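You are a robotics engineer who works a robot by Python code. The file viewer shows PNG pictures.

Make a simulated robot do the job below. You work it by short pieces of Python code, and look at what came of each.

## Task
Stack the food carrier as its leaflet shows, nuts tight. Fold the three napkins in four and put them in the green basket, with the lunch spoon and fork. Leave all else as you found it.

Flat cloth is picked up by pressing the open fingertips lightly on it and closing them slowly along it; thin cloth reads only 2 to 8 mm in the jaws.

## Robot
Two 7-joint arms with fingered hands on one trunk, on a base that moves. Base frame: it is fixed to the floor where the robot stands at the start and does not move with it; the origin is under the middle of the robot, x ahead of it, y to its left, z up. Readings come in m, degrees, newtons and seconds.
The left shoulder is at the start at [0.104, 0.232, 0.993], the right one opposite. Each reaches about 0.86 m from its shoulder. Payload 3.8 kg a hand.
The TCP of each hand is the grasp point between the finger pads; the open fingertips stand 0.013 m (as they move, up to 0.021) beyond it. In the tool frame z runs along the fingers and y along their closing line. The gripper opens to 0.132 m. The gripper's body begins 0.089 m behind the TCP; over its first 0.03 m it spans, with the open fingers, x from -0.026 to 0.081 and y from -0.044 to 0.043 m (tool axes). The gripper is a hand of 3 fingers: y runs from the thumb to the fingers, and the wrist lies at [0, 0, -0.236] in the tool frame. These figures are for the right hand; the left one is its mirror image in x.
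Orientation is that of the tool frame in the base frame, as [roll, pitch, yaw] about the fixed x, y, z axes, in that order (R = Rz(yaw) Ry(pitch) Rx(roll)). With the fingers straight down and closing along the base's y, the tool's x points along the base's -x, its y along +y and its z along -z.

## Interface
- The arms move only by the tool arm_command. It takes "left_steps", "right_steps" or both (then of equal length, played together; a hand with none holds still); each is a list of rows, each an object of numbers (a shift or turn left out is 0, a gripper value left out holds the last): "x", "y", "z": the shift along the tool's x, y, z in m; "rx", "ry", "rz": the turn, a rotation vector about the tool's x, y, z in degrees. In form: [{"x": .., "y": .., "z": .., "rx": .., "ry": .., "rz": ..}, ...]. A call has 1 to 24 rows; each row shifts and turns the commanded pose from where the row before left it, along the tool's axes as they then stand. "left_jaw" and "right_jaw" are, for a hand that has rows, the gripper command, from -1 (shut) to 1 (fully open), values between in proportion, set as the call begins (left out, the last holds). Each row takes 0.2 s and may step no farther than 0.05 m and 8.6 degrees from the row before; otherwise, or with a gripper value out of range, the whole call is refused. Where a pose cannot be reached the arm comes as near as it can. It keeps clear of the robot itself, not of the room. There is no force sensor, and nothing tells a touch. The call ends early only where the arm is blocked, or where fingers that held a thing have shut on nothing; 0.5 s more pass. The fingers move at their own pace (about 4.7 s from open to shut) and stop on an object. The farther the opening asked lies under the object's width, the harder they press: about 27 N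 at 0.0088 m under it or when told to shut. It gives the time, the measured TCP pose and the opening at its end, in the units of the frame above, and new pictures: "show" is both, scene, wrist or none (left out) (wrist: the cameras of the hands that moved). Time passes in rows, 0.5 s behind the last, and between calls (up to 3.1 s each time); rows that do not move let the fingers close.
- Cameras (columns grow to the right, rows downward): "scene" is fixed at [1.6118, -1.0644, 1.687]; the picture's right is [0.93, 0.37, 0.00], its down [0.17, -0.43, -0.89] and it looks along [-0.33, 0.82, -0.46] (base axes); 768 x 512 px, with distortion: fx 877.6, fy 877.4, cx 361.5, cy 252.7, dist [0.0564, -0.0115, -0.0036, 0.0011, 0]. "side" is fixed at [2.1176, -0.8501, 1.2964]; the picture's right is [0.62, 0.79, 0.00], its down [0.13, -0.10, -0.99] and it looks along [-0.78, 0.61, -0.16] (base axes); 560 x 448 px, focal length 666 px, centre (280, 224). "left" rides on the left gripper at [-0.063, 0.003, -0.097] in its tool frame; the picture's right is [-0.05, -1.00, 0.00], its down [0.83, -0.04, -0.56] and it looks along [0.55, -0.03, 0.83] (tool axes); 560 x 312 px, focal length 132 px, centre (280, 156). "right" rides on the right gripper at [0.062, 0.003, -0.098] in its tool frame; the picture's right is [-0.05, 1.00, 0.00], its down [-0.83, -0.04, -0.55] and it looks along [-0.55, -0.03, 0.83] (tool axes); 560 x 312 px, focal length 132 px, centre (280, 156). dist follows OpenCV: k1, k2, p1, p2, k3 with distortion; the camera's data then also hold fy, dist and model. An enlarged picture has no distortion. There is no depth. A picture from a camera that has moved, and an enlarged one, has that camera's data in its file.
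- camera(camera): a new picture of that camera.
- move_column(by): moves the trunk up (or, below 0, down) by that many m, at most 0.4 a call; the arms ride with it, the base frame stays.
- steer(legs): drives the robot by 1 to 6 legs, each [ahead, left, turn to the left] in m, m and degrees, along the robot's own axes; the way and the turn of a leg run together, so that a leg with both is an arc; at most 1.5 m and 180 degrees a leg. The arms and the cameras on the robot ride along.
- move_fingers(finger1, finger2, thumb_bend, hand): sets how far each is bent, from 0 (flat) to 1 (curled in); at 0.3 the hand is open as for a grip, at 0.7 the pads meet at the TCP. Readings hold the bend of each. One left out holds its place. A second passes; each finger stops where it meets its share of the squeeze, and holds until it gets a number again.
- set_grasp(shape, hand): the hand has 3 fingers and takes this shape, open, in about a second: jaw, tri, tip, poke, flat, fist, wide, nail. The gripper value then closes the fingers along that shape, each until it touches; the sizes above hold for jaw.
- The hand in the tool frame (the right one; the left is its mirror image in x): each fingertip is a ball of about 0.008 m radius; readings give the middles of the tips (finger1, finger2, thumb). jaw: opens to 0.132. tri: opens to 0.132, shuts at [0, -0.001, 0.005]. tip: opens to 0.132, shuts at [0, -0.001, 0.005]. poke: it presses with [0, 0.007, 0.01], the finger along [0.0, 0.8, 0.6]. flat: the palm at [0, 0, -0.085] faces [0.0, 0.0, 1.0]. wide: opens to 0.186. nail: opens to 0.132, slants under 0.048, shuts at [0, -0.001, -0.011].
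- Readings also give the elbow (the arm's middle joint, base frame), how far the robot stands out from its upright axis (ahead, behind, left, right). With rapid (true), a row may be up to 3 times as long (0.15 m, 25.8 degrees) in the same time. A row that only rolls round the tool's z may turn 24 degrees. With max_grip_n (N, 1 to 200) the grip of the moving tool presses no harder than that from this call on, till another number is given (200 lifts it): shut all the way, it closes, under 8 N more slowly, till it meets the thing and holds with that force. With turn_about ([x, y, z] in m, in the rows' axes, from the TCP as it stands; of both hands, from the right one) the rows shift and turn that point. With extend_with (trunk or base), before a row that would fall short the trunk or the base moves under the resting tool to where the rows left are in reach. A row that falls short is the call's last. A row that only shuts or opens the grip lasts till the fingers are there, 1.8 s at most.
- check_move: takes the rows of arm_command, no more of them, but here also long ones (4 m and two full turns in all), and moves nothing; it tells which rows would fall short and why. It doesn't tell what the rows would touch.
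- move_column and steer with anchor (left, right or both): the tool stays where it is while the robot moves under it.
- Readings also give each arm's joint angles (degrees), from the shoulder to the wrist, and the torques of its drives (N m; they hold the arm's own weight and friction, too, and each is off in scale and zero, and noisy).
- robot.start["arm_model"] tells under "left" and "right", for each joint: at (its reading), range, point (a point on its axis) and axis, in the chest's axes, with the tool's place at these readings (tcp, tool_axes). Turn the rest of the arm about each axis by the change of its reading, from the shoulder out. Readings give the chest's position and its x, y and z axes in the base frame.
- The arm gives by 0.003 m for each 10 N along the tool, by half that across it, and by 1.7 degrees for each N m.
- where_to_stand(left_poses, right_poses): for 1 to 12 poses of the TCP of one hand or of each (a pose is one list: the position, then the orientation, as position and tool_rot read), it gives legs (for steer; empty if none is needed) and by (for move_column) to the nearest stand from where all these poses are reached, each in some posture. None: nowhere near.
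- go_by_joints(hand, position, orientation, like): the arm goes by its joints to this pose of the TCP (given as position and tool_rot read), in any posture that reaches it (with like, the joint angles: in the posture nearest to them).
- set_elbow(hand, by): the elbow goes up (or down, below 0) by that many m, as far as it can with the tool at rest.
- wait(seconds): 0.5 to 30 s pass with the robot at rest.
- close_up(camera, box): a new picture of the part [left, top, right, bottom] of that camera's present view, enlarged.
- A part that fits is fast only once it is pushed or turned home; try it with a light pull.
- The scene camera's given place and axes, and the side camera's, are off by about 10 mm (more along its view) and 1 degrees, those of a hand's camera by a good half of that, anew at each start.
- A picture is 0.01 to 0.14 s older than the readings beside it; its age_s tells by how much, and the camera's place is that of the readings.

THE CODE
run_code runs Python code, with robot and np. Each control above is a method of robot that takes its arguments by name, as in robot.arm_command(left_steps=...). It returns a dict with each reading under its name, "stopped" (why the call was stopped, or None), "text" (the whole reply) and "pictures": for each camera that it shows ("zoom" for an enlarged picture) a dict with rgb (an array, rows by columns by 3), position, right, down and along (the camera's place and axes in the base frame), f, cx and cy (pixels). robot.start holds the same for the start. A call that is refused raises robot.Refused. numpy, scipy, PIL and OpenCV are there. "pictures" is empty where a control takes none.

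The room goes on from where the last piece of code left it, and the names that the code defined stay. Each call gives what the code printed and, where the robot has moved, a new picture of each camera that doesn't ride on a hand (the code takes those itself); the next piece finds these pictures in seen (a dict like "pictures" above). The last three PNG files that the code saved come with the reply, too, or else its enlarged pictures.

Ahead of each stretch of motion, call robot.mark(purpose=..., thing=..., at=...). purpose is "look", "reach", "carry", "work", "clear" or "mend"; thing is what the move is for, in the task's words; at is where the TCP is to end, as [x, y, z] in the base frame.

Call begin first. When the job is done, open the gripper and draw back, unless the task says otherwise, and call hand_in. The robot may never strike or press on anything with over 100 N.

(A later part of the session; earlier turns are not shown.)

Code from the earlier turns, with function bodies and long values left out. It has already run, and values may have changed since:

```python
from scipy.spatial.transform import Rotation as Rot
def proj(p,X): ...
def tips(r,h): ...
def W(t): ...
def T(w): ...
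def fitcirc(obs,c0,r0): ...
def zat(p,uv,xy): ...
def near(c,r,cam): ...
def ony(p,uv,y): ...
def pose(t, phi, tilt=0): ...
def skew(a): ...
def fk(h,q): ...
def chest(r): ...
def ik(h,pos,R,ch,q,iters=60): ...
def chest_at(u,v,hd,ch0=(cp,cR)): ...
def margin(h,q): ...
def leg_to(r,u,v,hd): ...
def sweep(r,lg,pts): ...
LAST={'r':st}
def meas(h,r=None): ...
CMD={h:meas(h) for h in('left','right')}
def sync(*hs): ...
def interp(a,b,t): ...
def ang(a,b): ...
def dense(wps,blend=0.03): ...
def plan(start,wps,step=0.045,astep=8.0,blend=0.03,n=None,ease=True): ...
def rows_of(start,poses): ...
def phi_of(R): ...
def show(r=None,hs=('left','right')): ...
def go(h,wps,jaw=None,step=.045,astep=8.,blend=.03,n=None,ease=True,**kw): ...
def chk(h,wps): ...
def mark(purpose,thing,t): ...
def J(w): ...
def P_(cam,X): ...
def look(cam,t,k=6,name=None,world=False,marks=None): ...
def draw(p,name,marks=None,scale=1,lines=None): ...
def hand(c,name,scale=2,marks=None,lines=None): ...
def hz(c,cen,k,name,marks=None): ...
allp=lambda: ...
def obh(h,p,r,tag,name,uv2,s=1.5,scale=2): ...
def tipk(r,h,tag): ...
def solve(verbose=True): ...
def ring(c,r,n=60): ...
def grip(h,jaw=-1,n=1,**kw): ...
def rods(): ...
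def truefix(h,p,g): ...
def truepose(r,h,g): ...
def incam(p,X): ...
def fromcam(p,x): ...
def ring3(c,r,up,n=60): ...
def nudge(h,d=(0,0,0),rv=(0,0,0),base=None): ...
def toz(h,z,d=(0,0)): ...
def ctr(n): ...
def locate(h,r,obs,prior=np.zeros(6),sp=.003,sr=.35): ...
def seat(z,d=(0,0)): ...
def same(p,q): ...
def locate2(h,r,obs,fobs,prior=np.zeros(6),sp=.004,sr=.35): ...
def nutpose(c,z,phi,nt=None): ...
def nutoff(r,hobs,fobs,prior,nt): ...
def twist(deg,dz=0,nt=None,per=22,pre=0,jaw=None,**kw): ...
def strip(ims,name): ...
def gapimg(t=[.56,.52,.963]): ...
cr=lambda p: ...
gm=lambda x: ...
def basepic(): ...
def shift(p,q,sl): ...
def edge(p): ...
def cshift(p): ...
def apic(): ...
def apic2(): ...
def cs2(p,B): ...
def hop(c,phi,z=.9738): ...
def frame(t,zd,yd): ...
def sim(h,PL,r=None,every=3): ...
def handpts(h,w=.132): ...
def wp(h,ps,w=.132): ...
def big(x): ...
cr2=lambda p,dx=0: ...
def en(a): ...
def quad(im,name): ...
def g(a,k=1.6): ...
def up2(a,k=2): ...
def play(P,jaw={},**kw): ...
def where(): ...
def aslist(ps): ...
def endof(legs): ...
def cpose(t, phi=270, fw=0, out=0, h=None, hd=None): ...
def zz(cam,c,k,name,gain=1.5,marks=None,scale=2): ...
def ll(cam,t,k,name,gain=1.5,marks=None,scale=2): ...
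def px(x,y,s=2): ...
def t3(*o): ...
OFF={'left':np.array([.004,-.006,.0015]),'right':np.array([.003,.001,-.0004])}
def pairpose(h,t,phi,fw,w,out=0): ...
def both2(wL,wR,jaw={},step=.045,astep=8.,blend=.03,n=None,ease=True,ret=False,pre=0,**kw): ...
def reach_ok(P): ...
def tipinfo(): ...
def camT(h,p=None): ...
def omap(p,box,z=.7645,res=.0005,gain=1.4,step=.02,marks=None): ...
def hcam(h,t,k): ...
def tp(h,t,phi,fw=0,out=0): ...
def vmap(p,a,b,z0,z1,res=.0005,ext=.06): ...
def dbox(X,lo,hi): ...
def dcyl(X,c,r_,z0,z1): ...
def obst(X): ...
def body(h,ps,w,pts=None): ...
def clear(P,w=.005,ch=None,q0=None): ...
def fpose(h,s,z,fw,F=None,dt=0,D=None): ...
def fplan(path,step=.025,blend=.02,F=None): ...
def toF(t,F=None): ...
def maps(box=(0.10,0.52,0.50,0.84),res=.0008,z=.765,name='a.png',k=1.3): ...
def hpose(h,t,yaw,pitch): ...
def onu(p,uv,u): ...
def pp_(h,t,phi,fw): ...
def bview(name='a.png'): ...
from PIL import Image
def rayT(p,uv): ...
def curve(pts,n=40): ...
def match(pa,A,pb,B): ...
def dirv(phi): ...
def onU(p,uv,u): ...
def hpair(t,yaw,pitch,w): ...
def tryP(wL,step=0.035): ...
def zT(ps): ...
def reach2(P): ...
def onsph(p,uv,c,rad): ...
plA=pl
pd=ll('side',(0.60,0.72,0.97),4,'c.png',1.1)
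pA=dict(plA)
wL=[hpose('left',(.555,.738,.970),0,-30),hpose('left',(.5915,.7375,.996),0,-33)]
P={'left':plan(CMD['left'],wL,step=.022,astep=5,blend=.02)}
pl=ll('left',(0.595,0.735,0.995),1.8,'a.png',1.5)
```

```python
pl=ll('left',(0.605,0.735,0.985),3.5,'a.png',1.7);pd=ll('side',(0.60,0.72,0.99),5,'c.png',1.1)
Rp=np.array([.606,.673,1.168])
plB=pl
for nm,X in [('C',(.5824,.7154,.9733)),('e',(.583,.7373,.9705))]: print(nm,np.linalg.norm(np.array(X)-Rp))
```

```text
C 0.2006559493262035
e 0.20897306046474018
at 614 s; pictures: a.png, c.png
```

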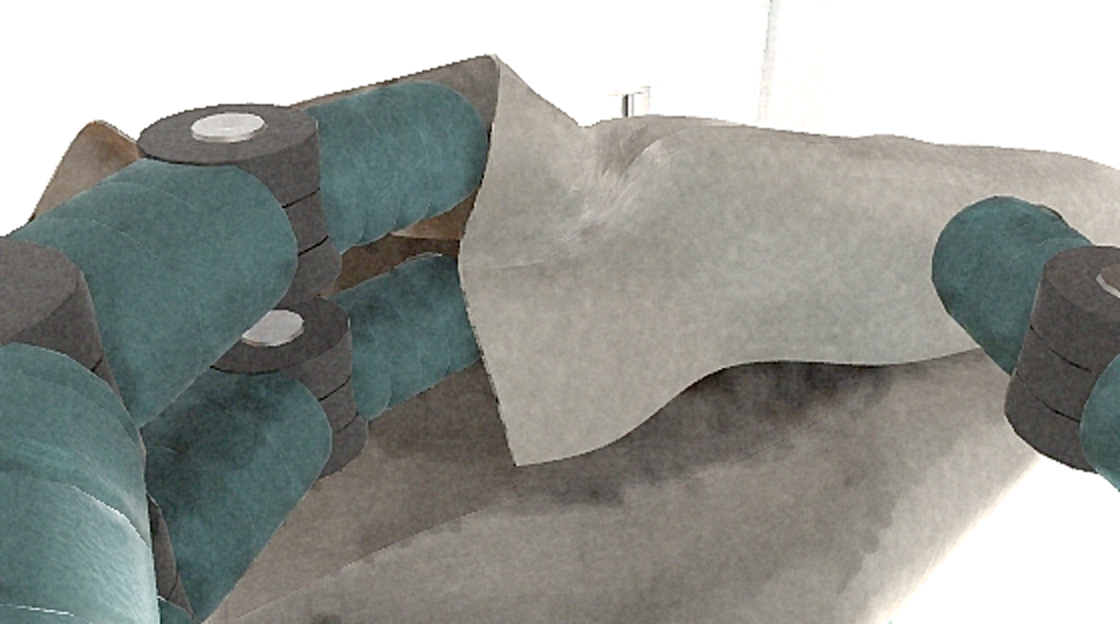

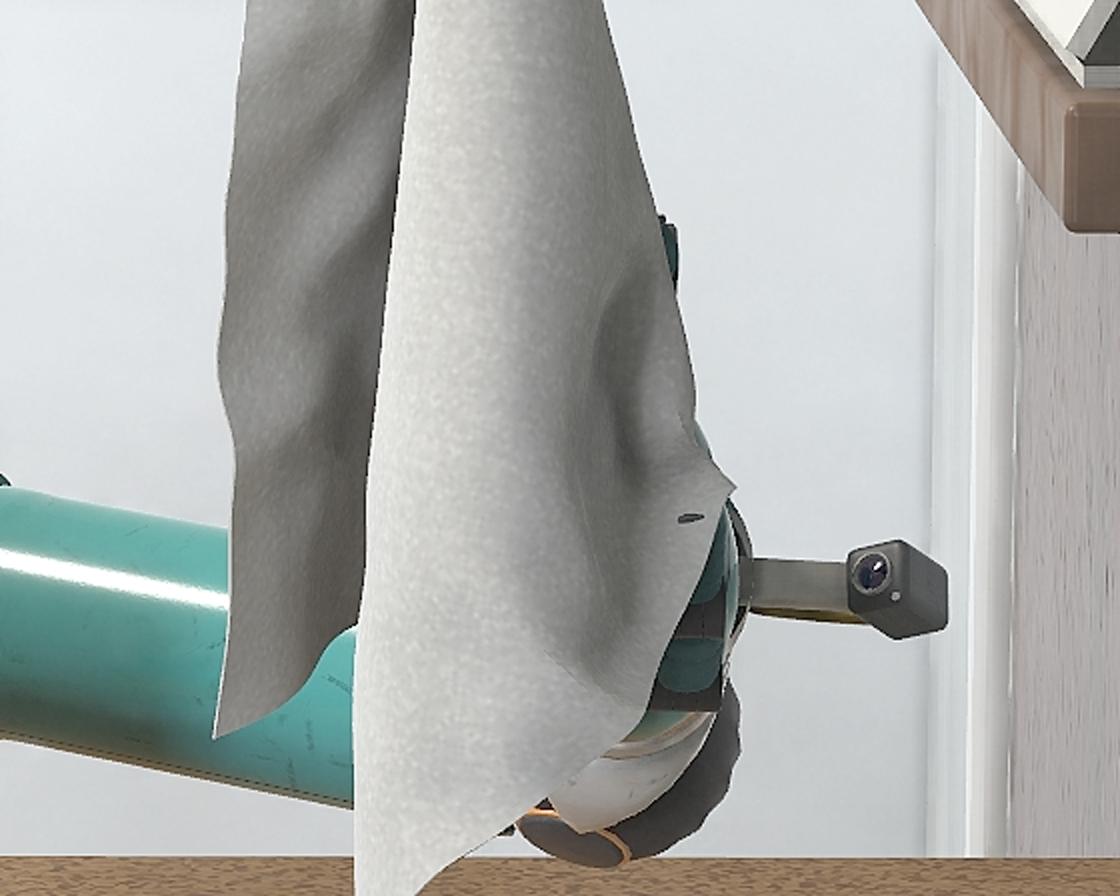

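```python
for uv,zs in [((517,465),.972),((480,350),.972),((460,262),.972),((490,150),.975)]:
    o,d=rayT(pl,px(*uv));print(uv,[ (o+d*(v-o[1])/d[1]).round(4).tolist() for v in (.705,.715,.725,.735,.745,.755)])
t3((pl,px(494,56)),(pd,px(736,488)))
```

```text
(517, 465) [[0.6112, 0.705, 0.9796], [0.6007, 0.715, 0.9756], [0.5901, 0.725, 0.9715], [0.5795, 0.735, 0.9674], [0.5689, 0.745, 0.9633], [0.5583, 0.755, 0.9593]]
(480, 350) [[0.6433, 0.705, 0.9866], [0.6295, 0.715, 0.9818], [0.6156, 0.725, 0.977], [0.6018, 0.735, 0.9722], [0.5879, 0.745, 0.9674], [0.5741, 0.755, 0.9627]]
(460, 262) [[0.6758, 0.705, 0.9952], [0.6586, 0.715, 0.9896], [0.6415, 0.725, 0.9839], [0.6243, 0.735, 0.9782], [0.6071, 0.745, 0.9726], [0.59, 0.755, 0.9669]]
(490, 150) [[0.7291, 0.705, 1.024], [0.7065, 0.715, 1.0154], [0.6839, 0.725, 1.0068], [0.6613, 0.735, 0.9982], [0.6387, 0.745, 0.9896], [0.6161, 0.755, 0.981]]
[0.6321 0.7612 0.9879] [0.001, 0.001]
at 614 s; pictures: none, as the robot has not moved
```

```python
B=hpose('left',(.580,.7335,1.0),0,-35)
P={'left':plan(CMD['left'],[B],step=.005,astep=2)};P['left']+= [B]*(5-len(P['left']))
r=play(P,{'left':J(.028)});tipinfo()
pl=ll('left',(0.59,0.735,0.995),3,'a.png',1.7);pd=ll('side',(0.60,0.72,0.99),5,'c.png',1.1)
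```

```text
t 615.4 stopped None
  left T [0.5781 0.7408 0.9996] phi 359.4 z [0.817 0.006 0.576] w 0.0284 err [0.0021 0.0013 0.0011] 0.5 q [  64.   14.  -23.   50.  -22.   71. -108.] elb [0.269 0.468 0.909]
left [[0.5984, 0.7468, 0.9871], [0.599, 0.7224, 0.9859], [0.5729, 0.7352, 1.0225]] [16.89, 2.37, 3.73, 5.25, 0.77, 0.5, 0.1] [0.62, 0.62, 0.61]
right [[0.6019, 0.6613, 1.1706], [0.6068, 0.6844, 1.1708], [0.6089, 0.6721, 1.1725]] [18.71, 2.78, 4.98, -4.59, 0.0, 0.06, -0.02] [0.72, 0.72, 0.7]
at 616 s; pictures: scene, side, a.png, c.png
```

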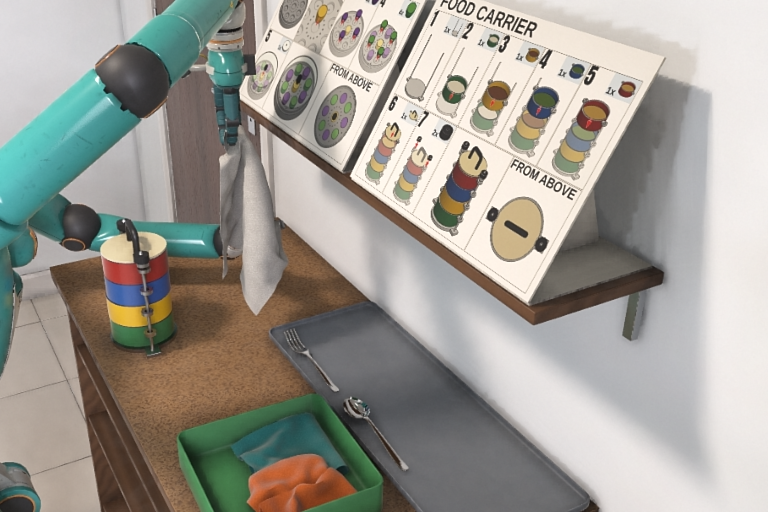

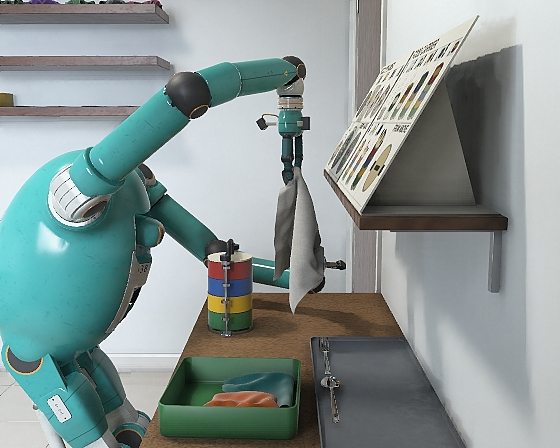

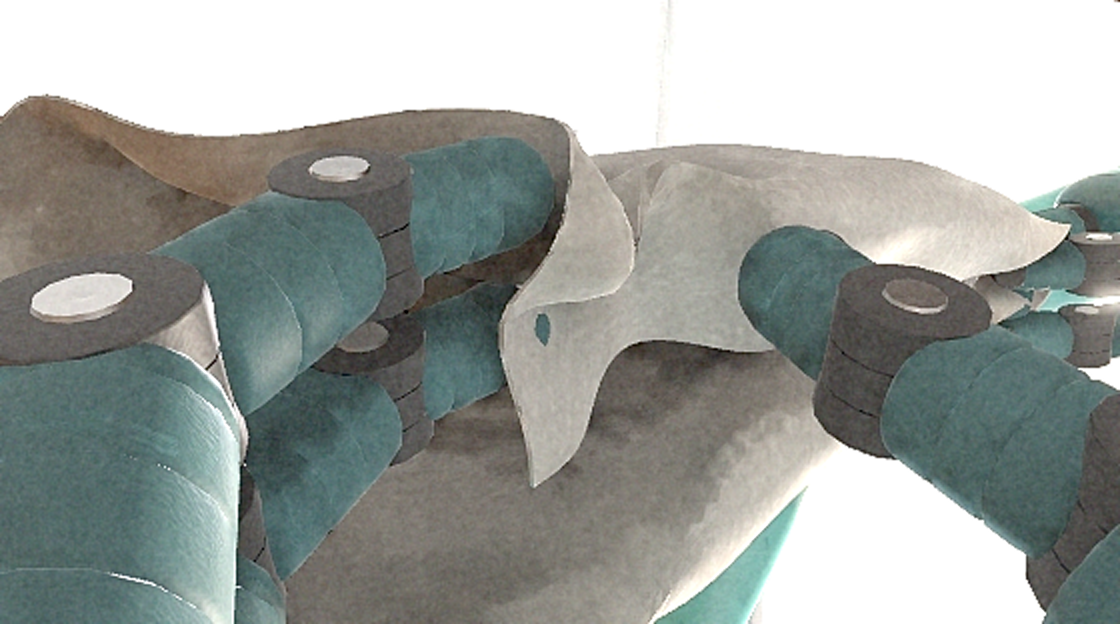

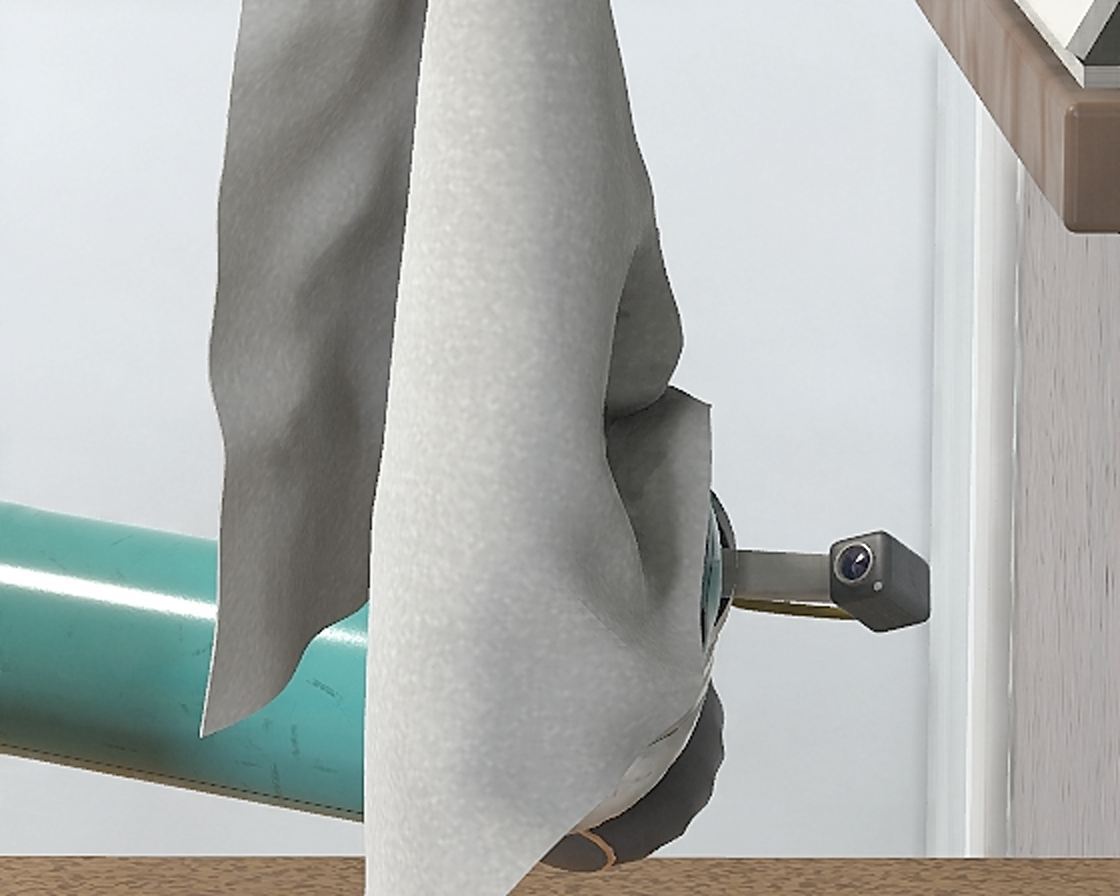

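```python
p,R=meas('left');pt=T(p)+OFF['left']
def toTool(X,h='left'):
    p,R=meas(h);return R.T@(W(np.array(X)-OFF[h])-p)
tt=[toTool(t+OFF['left']) for t in T(tips(LAST['r'],'left'))];print(np.round(tt,4))
from numpy.linalg import norm
for t in T(tips(LAST['r'],'left'))+OFF['left']: print(np.round(np.array(proj(pl,W(t))[0])*2))
pl=ll('left',(0.59,0.735,0.995),3,'a.png',1.7)
for uv in[(533,487),(515,400),(500,340),(515,295),(545,260),(565,200),(542,328)]:
    o,d=rayT(pl,px(*uv));a=toTool(o);b=toTool(o+d)-a
    print(uv,[ (a+b*(y-a[1])/b[1]).round(4).tolist() for y in (.010,.014,.018)], [ (a+b*(x-a[0])/b[0]).round(4).tolist() for x in (.006,)])
```

```text
[[-0.0121  0.0208  0.0053]
 [ 0.0123  0.0222  0.005 ]
 [-0.0003 -0.0228  0.0048]]
[486. 233.]
[485. 367.]
[765. 315.]
(533, 487) [[0.0022, 0.01, -0.0332], [0.0327, 0.014, -0.0018], [0.0631, 0.018, 0.0296]] [[0.006, 0.0105, -0.0293]]
(515, 400) [[-0.0196, 0.01, -0.0445], [0.0009, 0.014, -0.0182], [0.0214, 0.018, 0.0081]] [[0.006, 0.015, -0.0117]]
(500, 340) [[-0.0305, 0.01, -0.0509], [-0.0149, 0.014, -0.0275], [0.0007, 0.018, -0.0041]] [[0.006, 0.0193, 0.0038]]
(515, 295) [[-0.0294, 0.01, -0.0419], [-0.0132, 0.014, -0.0145], [0.0029, 0.018, 0.013]] [[0.006, 0.0188, 0.0183]]
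(545, 260) [[-0.019, 0.01, -0.0154], [0.0019, 0.014, 0.0241], [0.0228, 0.018, 0.0636]] [[0.006, 0.0148, 0.0319]]
(565, 200) [[-0.0124, 0.01, 0.0181], [0.0114, 0.014, 0.0728], [0.0352, 0.018, 0.1274]] [[0.006, 0.0131, 0.0604]]
(542, 328) [[-0.012, 0.01, -0.0202], [0.0119, 0.014, 0.0172], [0.0359, 0.018, 0.0545]] [[0.006, 0.013, 0.0079]]
at 617 s; pictures: a.png
```

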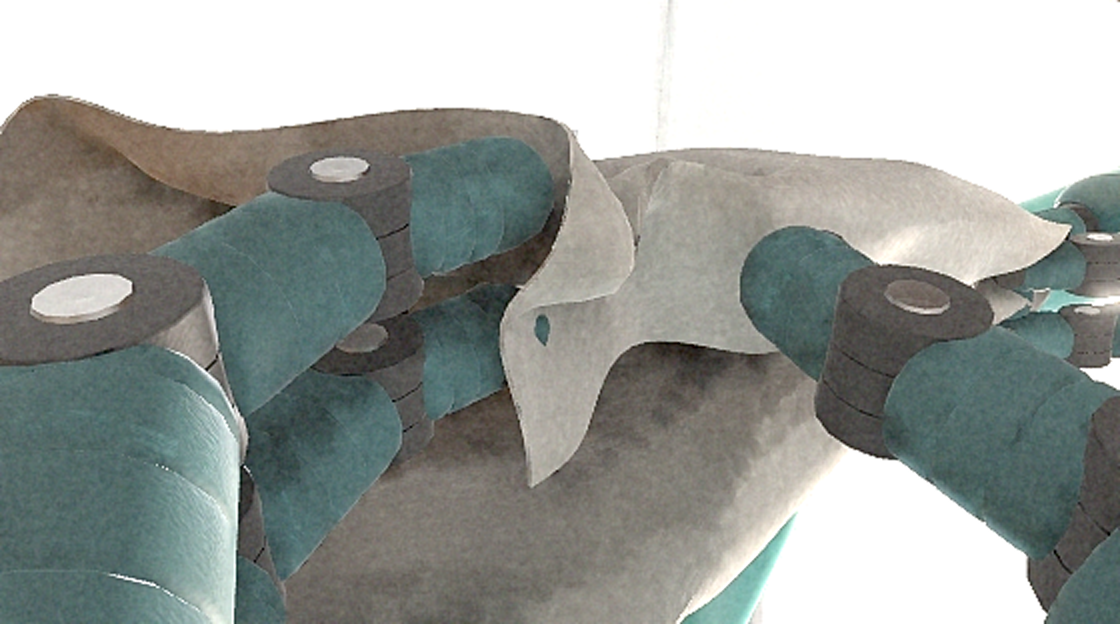

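```python
p0,R0=CMD['left']
P={'left':[(p0+R0[:,2]*.001*min(i+1,3)+R0[:,0]*.0008*min(i+1,3),R0) for i in range(6)]}
r=play(P,{'left':-1});tipinfo();print(r['left_width'])
pl=ll('left',(0.59,0.735,0.995),3,'a.png',1.7);pd=ll('side',(0.60,0.72,0.99),5,'c.png',1.1)
```

```text
t 618.7 stopped None
  left T [0.58   0.7389 1.0012] phi 359.4 z [0.817 0.006 0.576] w 0.0 err [0.0016 0.0018 0.001 ] 0.5 q [  64.   14.  -23.   51.  -22.   70. -108.] elb [0.269 0.466 0.908]
left [[0.5932, 0.7448, 1.0032], [0.5922, 0.7212, 1.003], [0.5847, 0.7326, 1.0116]] [17.18, 1.89, 3.44, 4.96, 0.77, 0.45, 0.09] [0.7, 0.71, 0.7]
right [[0.6017, 0.6613, 1.1706], [0.6067, 0.6844, 1.1708], [0.6087, 0.6721, 1.1725]] [18.43, 2.84, 4.93, -4.31, 0.02, 0.06, -0.01] [0.72, 0.72, 0.7]
0.0
at 619 s; pictures: scene, side, a.png, c.png
```

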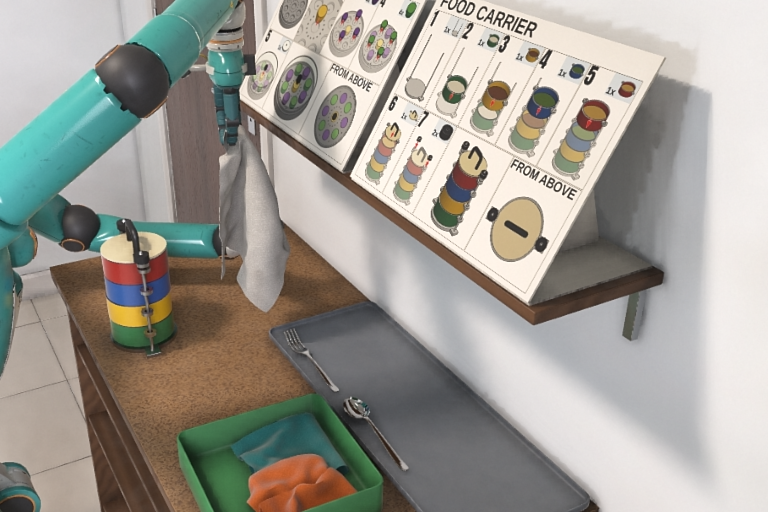

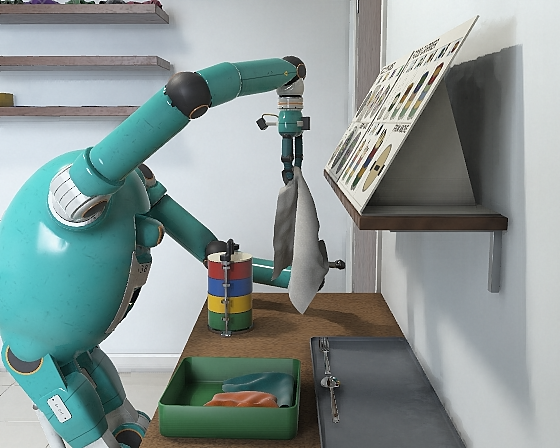

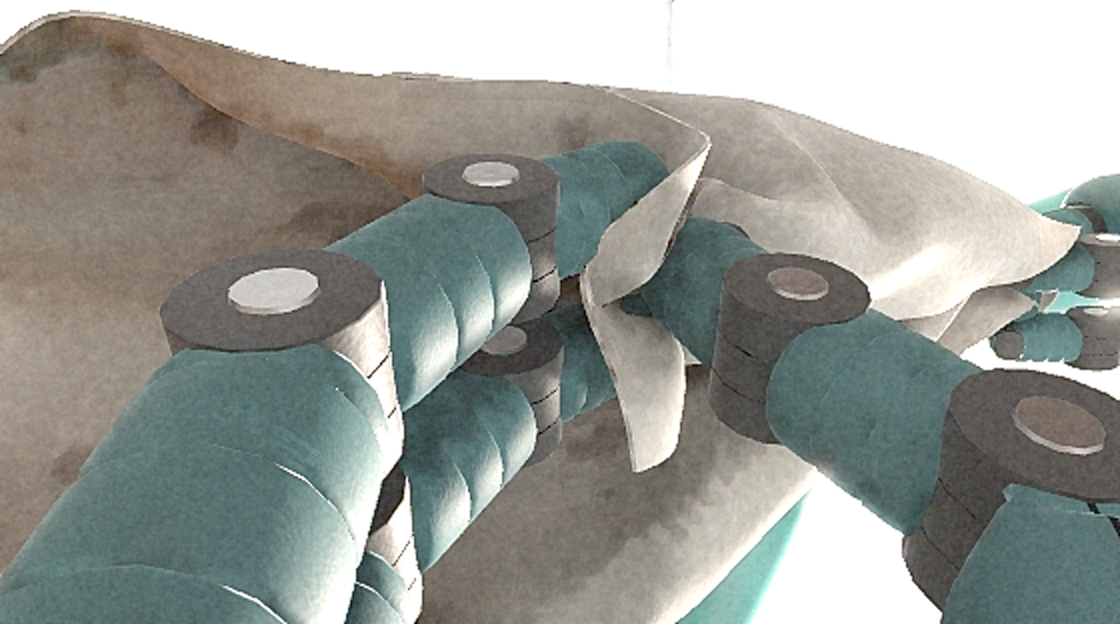

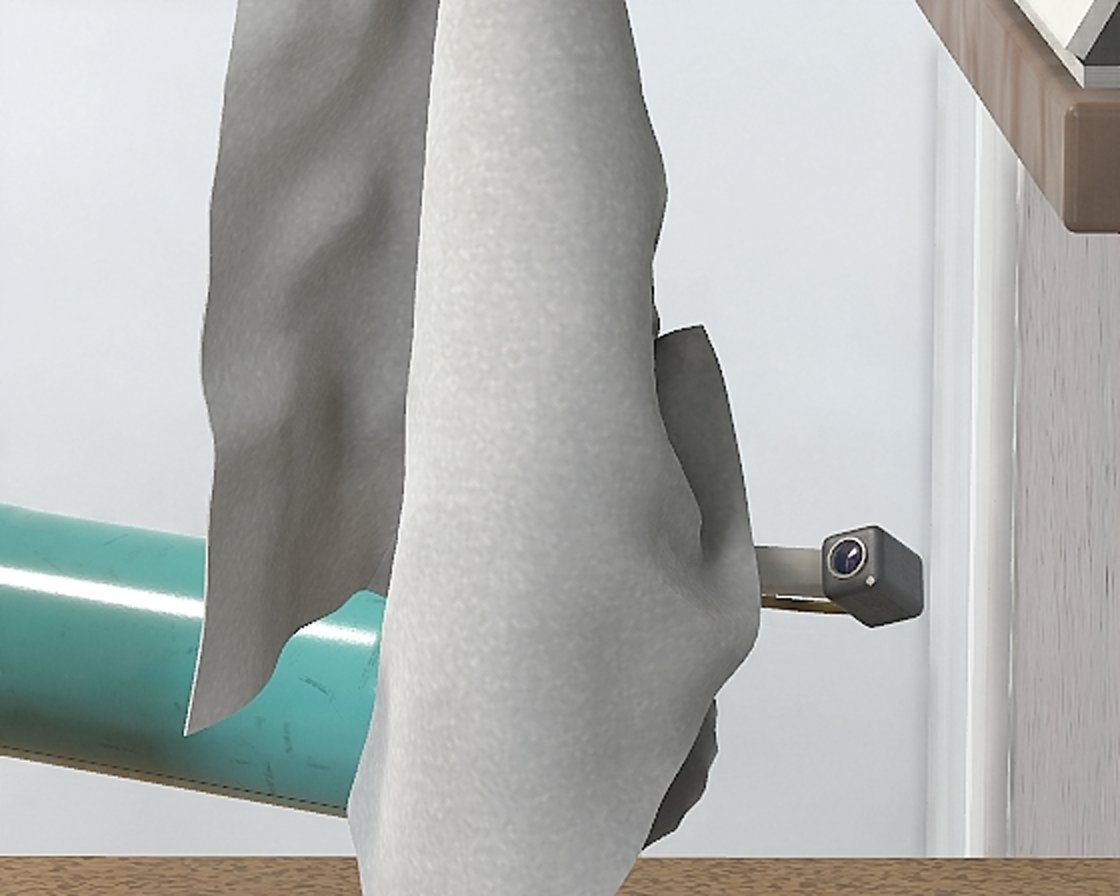

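```python
from scipy.spatial.transform import Slerp
n=19;w_=np.ones(n);w_[0]=w_[-1]=.5;ss=np.cumsum(w_)/w_.sum()
R0=np.array([.605,.672,1.175]);R1=np.array([.585,.672,1.09])
L0=T(CMD['left'][0])+OFF['left'];d0=L0-R0
RL1=tp('left',(0,0,0),270,0,68)[1];sl=Slerp([0,1],Rot.from_matrix([CMD['left'][1],RL1]))
th0=np.arctan2(-d0[0],-d0[2]);rr0=np.hypot(d0[0],d0[2]);print(d0,np.degrees(th0),rr0)
P={'left':[],'right':[]}
for s in ss:
    R=R0+(R1-R0)*s**1.5;th=th0+(np.pi/2-th0)*s;rr=rr0+(.218-rr0)*min(1,s*1.2)
    L=R+np.array([-rr*np.sin(th),d0[1]*(1-s),-rr*np.cos(th)])
    P['left'].append((W(L-OFF['left']),sl(s).as_matrix()));P['right'].append(tp('right',R,165+105*s,9*s,0))
print(reach2(P));clear(P)
print(max(ang(a[1],b[1]) for a,b in zip(P['left'],P['left'][1:])))
```

```text
[-0.0225  0.0591 -0.1733] 7.412192241546514 0.17473944012497009
True
left {'carrier': (0.064, 0, 28)} ik 0.0 q [52, 16, -58, 56, -23, 39, -105] [86, 83, -24, 99, -16, 68, 16]
right {'shelf': (0.052, 16, 16)} ik 0.0002 q [134, 48, -98, 72, 110, -99, -113] [147, 52, -86, 92, 128, -88, -27]
hands 0.146
5.731141689763666
at 622 s; pictures: scene, side
```

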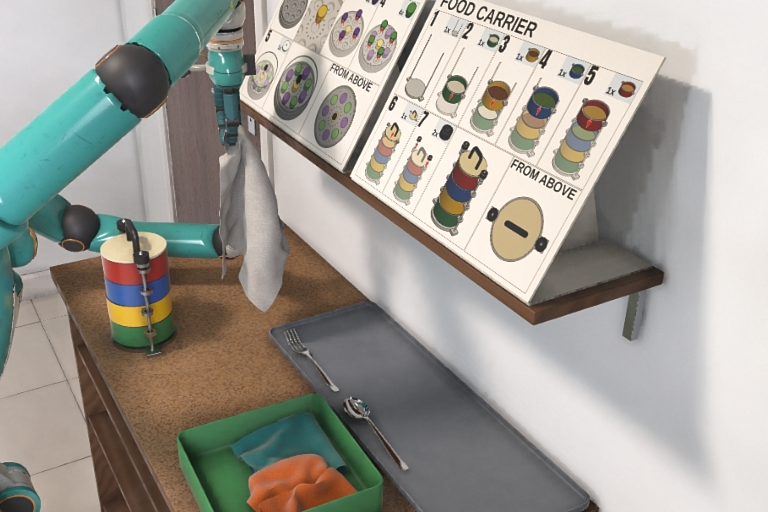

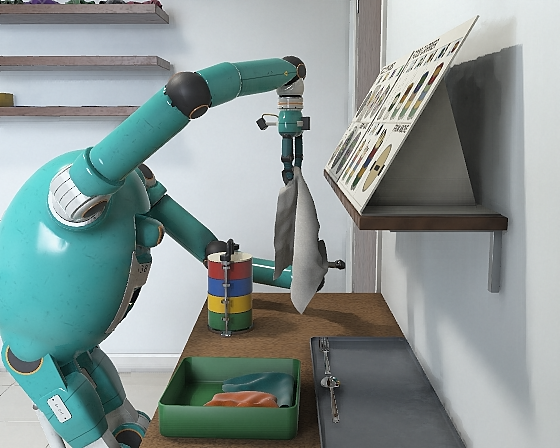

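```python
P={'left':[],'right':[]}
for s in ss:
    R=R0+(R1-R0)*s**1.5;th=th0+(np.pi/2-th0)*s;rr=rr0+(.214-rr0)*s**1.3
    L=R+np.array([-rr*np.sin(th),d0[1]*(1-s),-rr*np.cos(th)])
    P['left'].append((W(L-OFF['left']),sl(s).as_matrix()));P['right'].append(tp('right',R,165+105*s,9*s,0))
mark('carry','white napkin',(.371,.672,1.09))
r=play(P);tipinfo()
```

```text
t 625.8 stopped None
  left T [0.3683 0.6786 1.0888] phi 270.2 z [ 0.929  0.    -0.37 ] w 0.0 err [0.0013 0.0006 0.0003] 0.5 q [ 88.  83. -62.  94. -20.  60.  15.] elb [0.011 0.413 1.166]
  right T [0.5824 0.6716 1.0916] phi 270.1 z [-0.002  0.153 -0.988] w 0.0 err [0.0004 0.0006 0.0012] 0.2 q [ 134.   52.  -86.   91.  110.  -88. -114.] elb [0.845 0.494 1.3  ]
left [[0.3747, 0.6677, 1.0763], [0.3813, 0.673, 1.0993], [0.3761, 0.677, 1.0891]] [13.17, 6.86, 7.8, -0.62, 0.87, -0.16, 0.13] [0.7, 0.73, 0.7]
right [[0.597, 0.6749, 1.0865], [0.5738, 0.6693, 1.0845], [0.586, 0.6743, 1.089]] [18.45, 2.95, 6.22, -3.51, -0.02, 0.04, -0.12] [0.73, 0.71, 0.7]
at 626 s; pictures: scene, side
```

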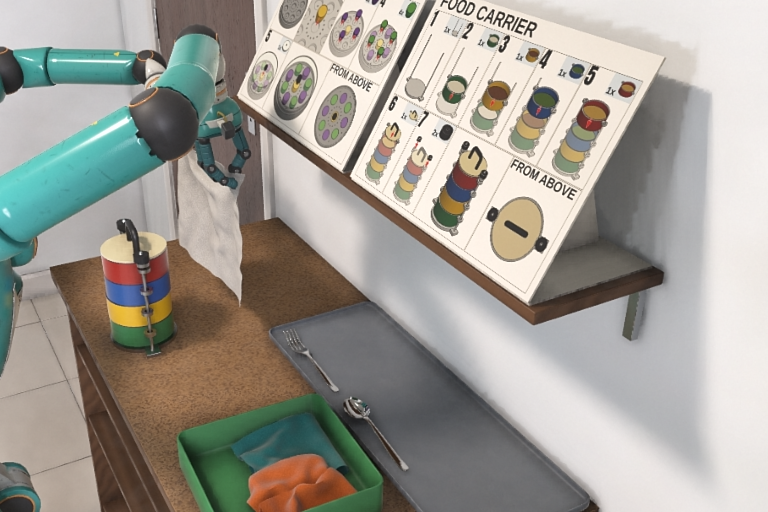

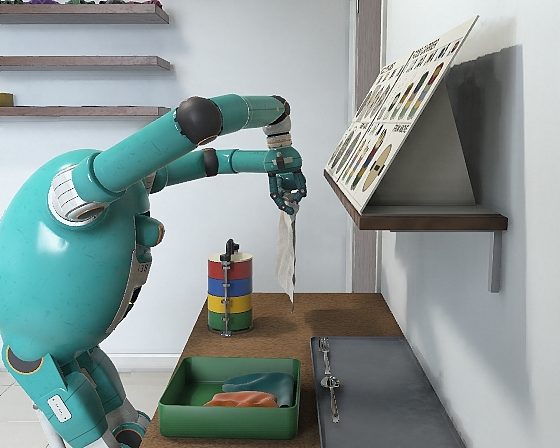

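```python
ps=ll('scene',(0.48,0.67,0.96),3.0,'b.png',1.1);pd=ll('side',(0.48,0.67,0.96),3.2,'c.png',1.1)
pl=hand('left','l.png');pr=hand('right','r.png')
Image.fromarray(np.concatenate([np.array(Image.open('l.png')),np.array(Image.open('r.png'))],0)).save('a.png')
Image.open('b.png').save('b.png');Image.open('c.png').save('c.png')
```

```text
at 627 s; pictures: a.png, b.png, c.png
```

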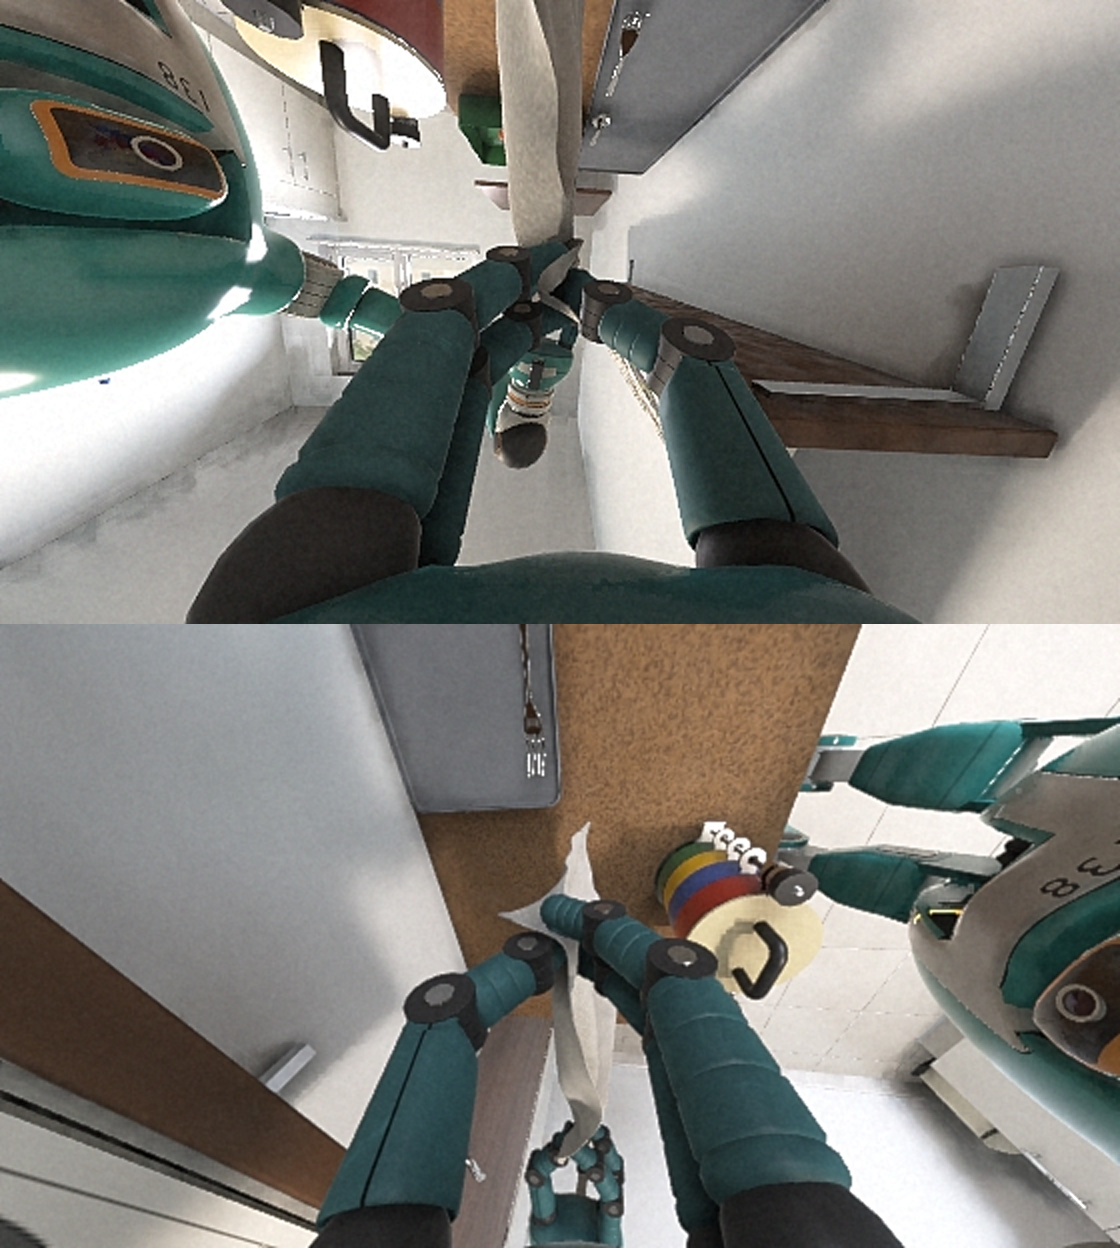

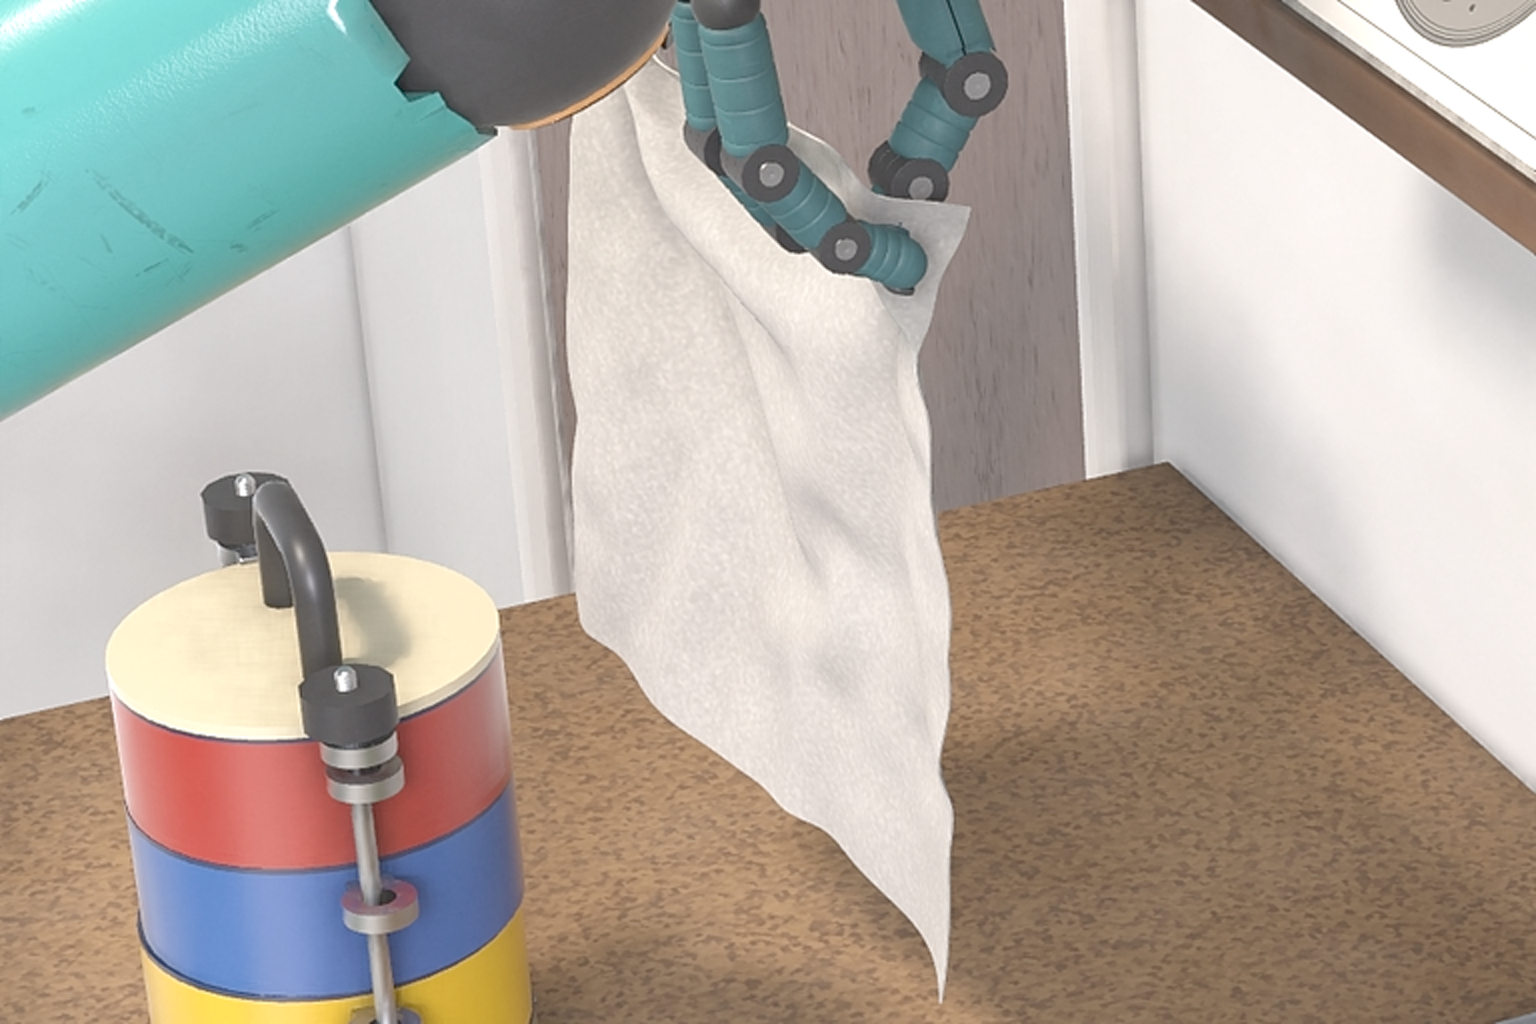

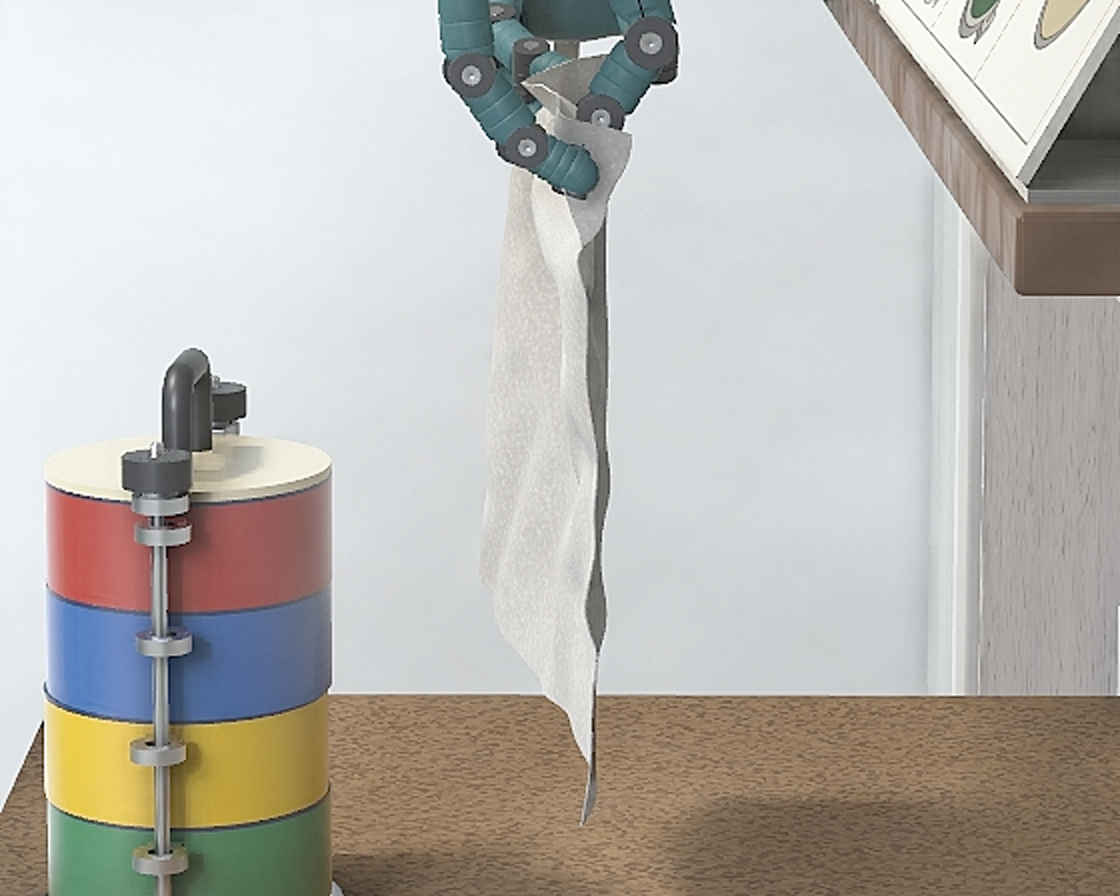

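```python
t3((pd,px(582,825)),(ps,px(941,1002)),(pr,px(588,197)));t3((pd,px(480,578)),(ps,px(581,625)))
t3((pd,px(631,135)),(ps,px(970,208)))
match(pd,[(497,612),(502,638),(535,675),(568,708),(590,765)],ps,[(581,625),(620,655),(655,705),(720,750),(782,803),(825,828),(880,885),(925,935),(941,1002)])
pl2=ll('left',(0.38,0.675,1.09),3,'a.png',1.6);pr2=ll('right',(0.42,0.67,1.08),4,'c.png',1.3)
```

```text
[0.5799 0.679  0.831 ] [0.0007, 0.0022, 0.0017]
[0.3822 0.6355 0.8836] [0.0005, 0.0005]
[0.604  0.6963 1.1039] [0.0001, 0.0001]
(497, 612) [([0.4175, 0.643, 0.8767], -0.0002, [639, 682])]
(502, 638) [([0.4969, 0.6465, 0.8852], -0.0001, [730, 759])]
(535, 675) [([0.4826, 0.6597, 0.8662], -0.0001, [758, 783])]
(568, 708) [([0.4535, 0.6732, 0.8446], -0.0001, [771, 793])]
(590, 765) [([0.546, 0.682, 0.8462], -0.0001, [900, 907])]
at 627 s; pictures: a.png, c.png
```

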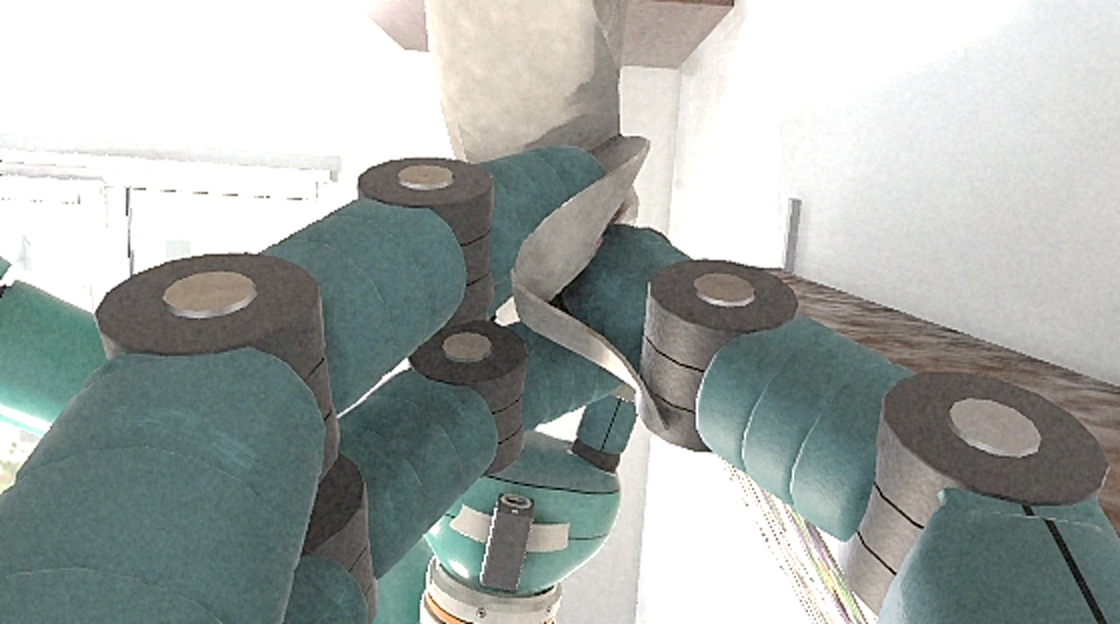

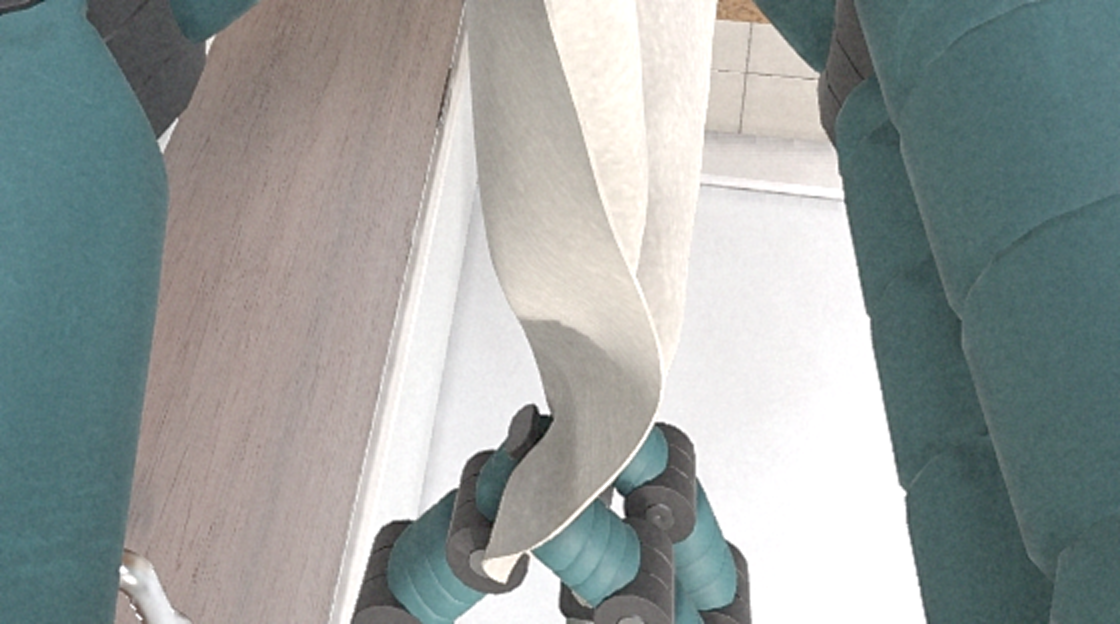

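```python
def gp(h,t,fw,out=0,phi=270,d=.005):
    p,R=tp(h,t,phi,fw,out);return p-R[:,2]*d,R
wL=[gp('left',(.383,.668,1.086),4,47)];wR=[gp('right',(.604,.668,1.082),7,0)]
P=both2(wL,wR,ret=True,step=.01,astep=6);print(len(P['left']),reach2(P))
mark('carry','white napkin',(.20,.668,1.085))
r=play(P);tipinfo()
ps=ll('scene',(0.49,0.67,0.96),3.0,'b.png',1.1);pd=ll('side',(0.49,0.67,0.96),3.2,'c.png',1.1)
pl=hand('left','l.png');pr=hand('right','r.png')
Image.fromarray(np.concatenate([np.array(Image.open('l.png')),np.array(Image.open('r.png'))],0)).save('a.png')
Image.open('b.png').save('b.png');Image.open('c.png').save('c.png')
```

```text
5 True
t 628.0 stopped None
  left T [0.3773 0.6747 1.0889] phi 270.3 z [ 0.733  0.047 -0.679] w 0.0 err [0.002  0.0009 0.001 ] 0.4 q [104.  82. -68.  98. -42.  64.  34.] elb [0.028 0.425 1.207]
  right T [0.6008 0.6668 1.0881] phi 270.1 z [-0.002  0.125 -0.992] w 0.0 err [-0.0002  0.0005  0.0007] 0.2 q [ 133.   55.  -86.   93.  111.  -89. -115.] elb [0.86  0.489 1.296]
left [[0.3785, 0.6647, 1.0761], [0.3929, 0.6687, 1.0956], [0.3844, 0.6732, 1.0882]] [13.47, 4.91, 6.52, -1.87, -0.07, 0.21, 0.17] [0.71, 0.73, 0.7]
right [[0.6154, 0.67, 1.0829], [0.5922, 0.6643, 1.0811], [0.6044, 0.6695, 1.0855]] [18.32, 4.31, 5.66, -3.9, -0.44, -0.56, -0.12] [0.73, 0.71, 0.7]
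at 628 s; pictures: scene, side, a.png, b.png, c.png
```

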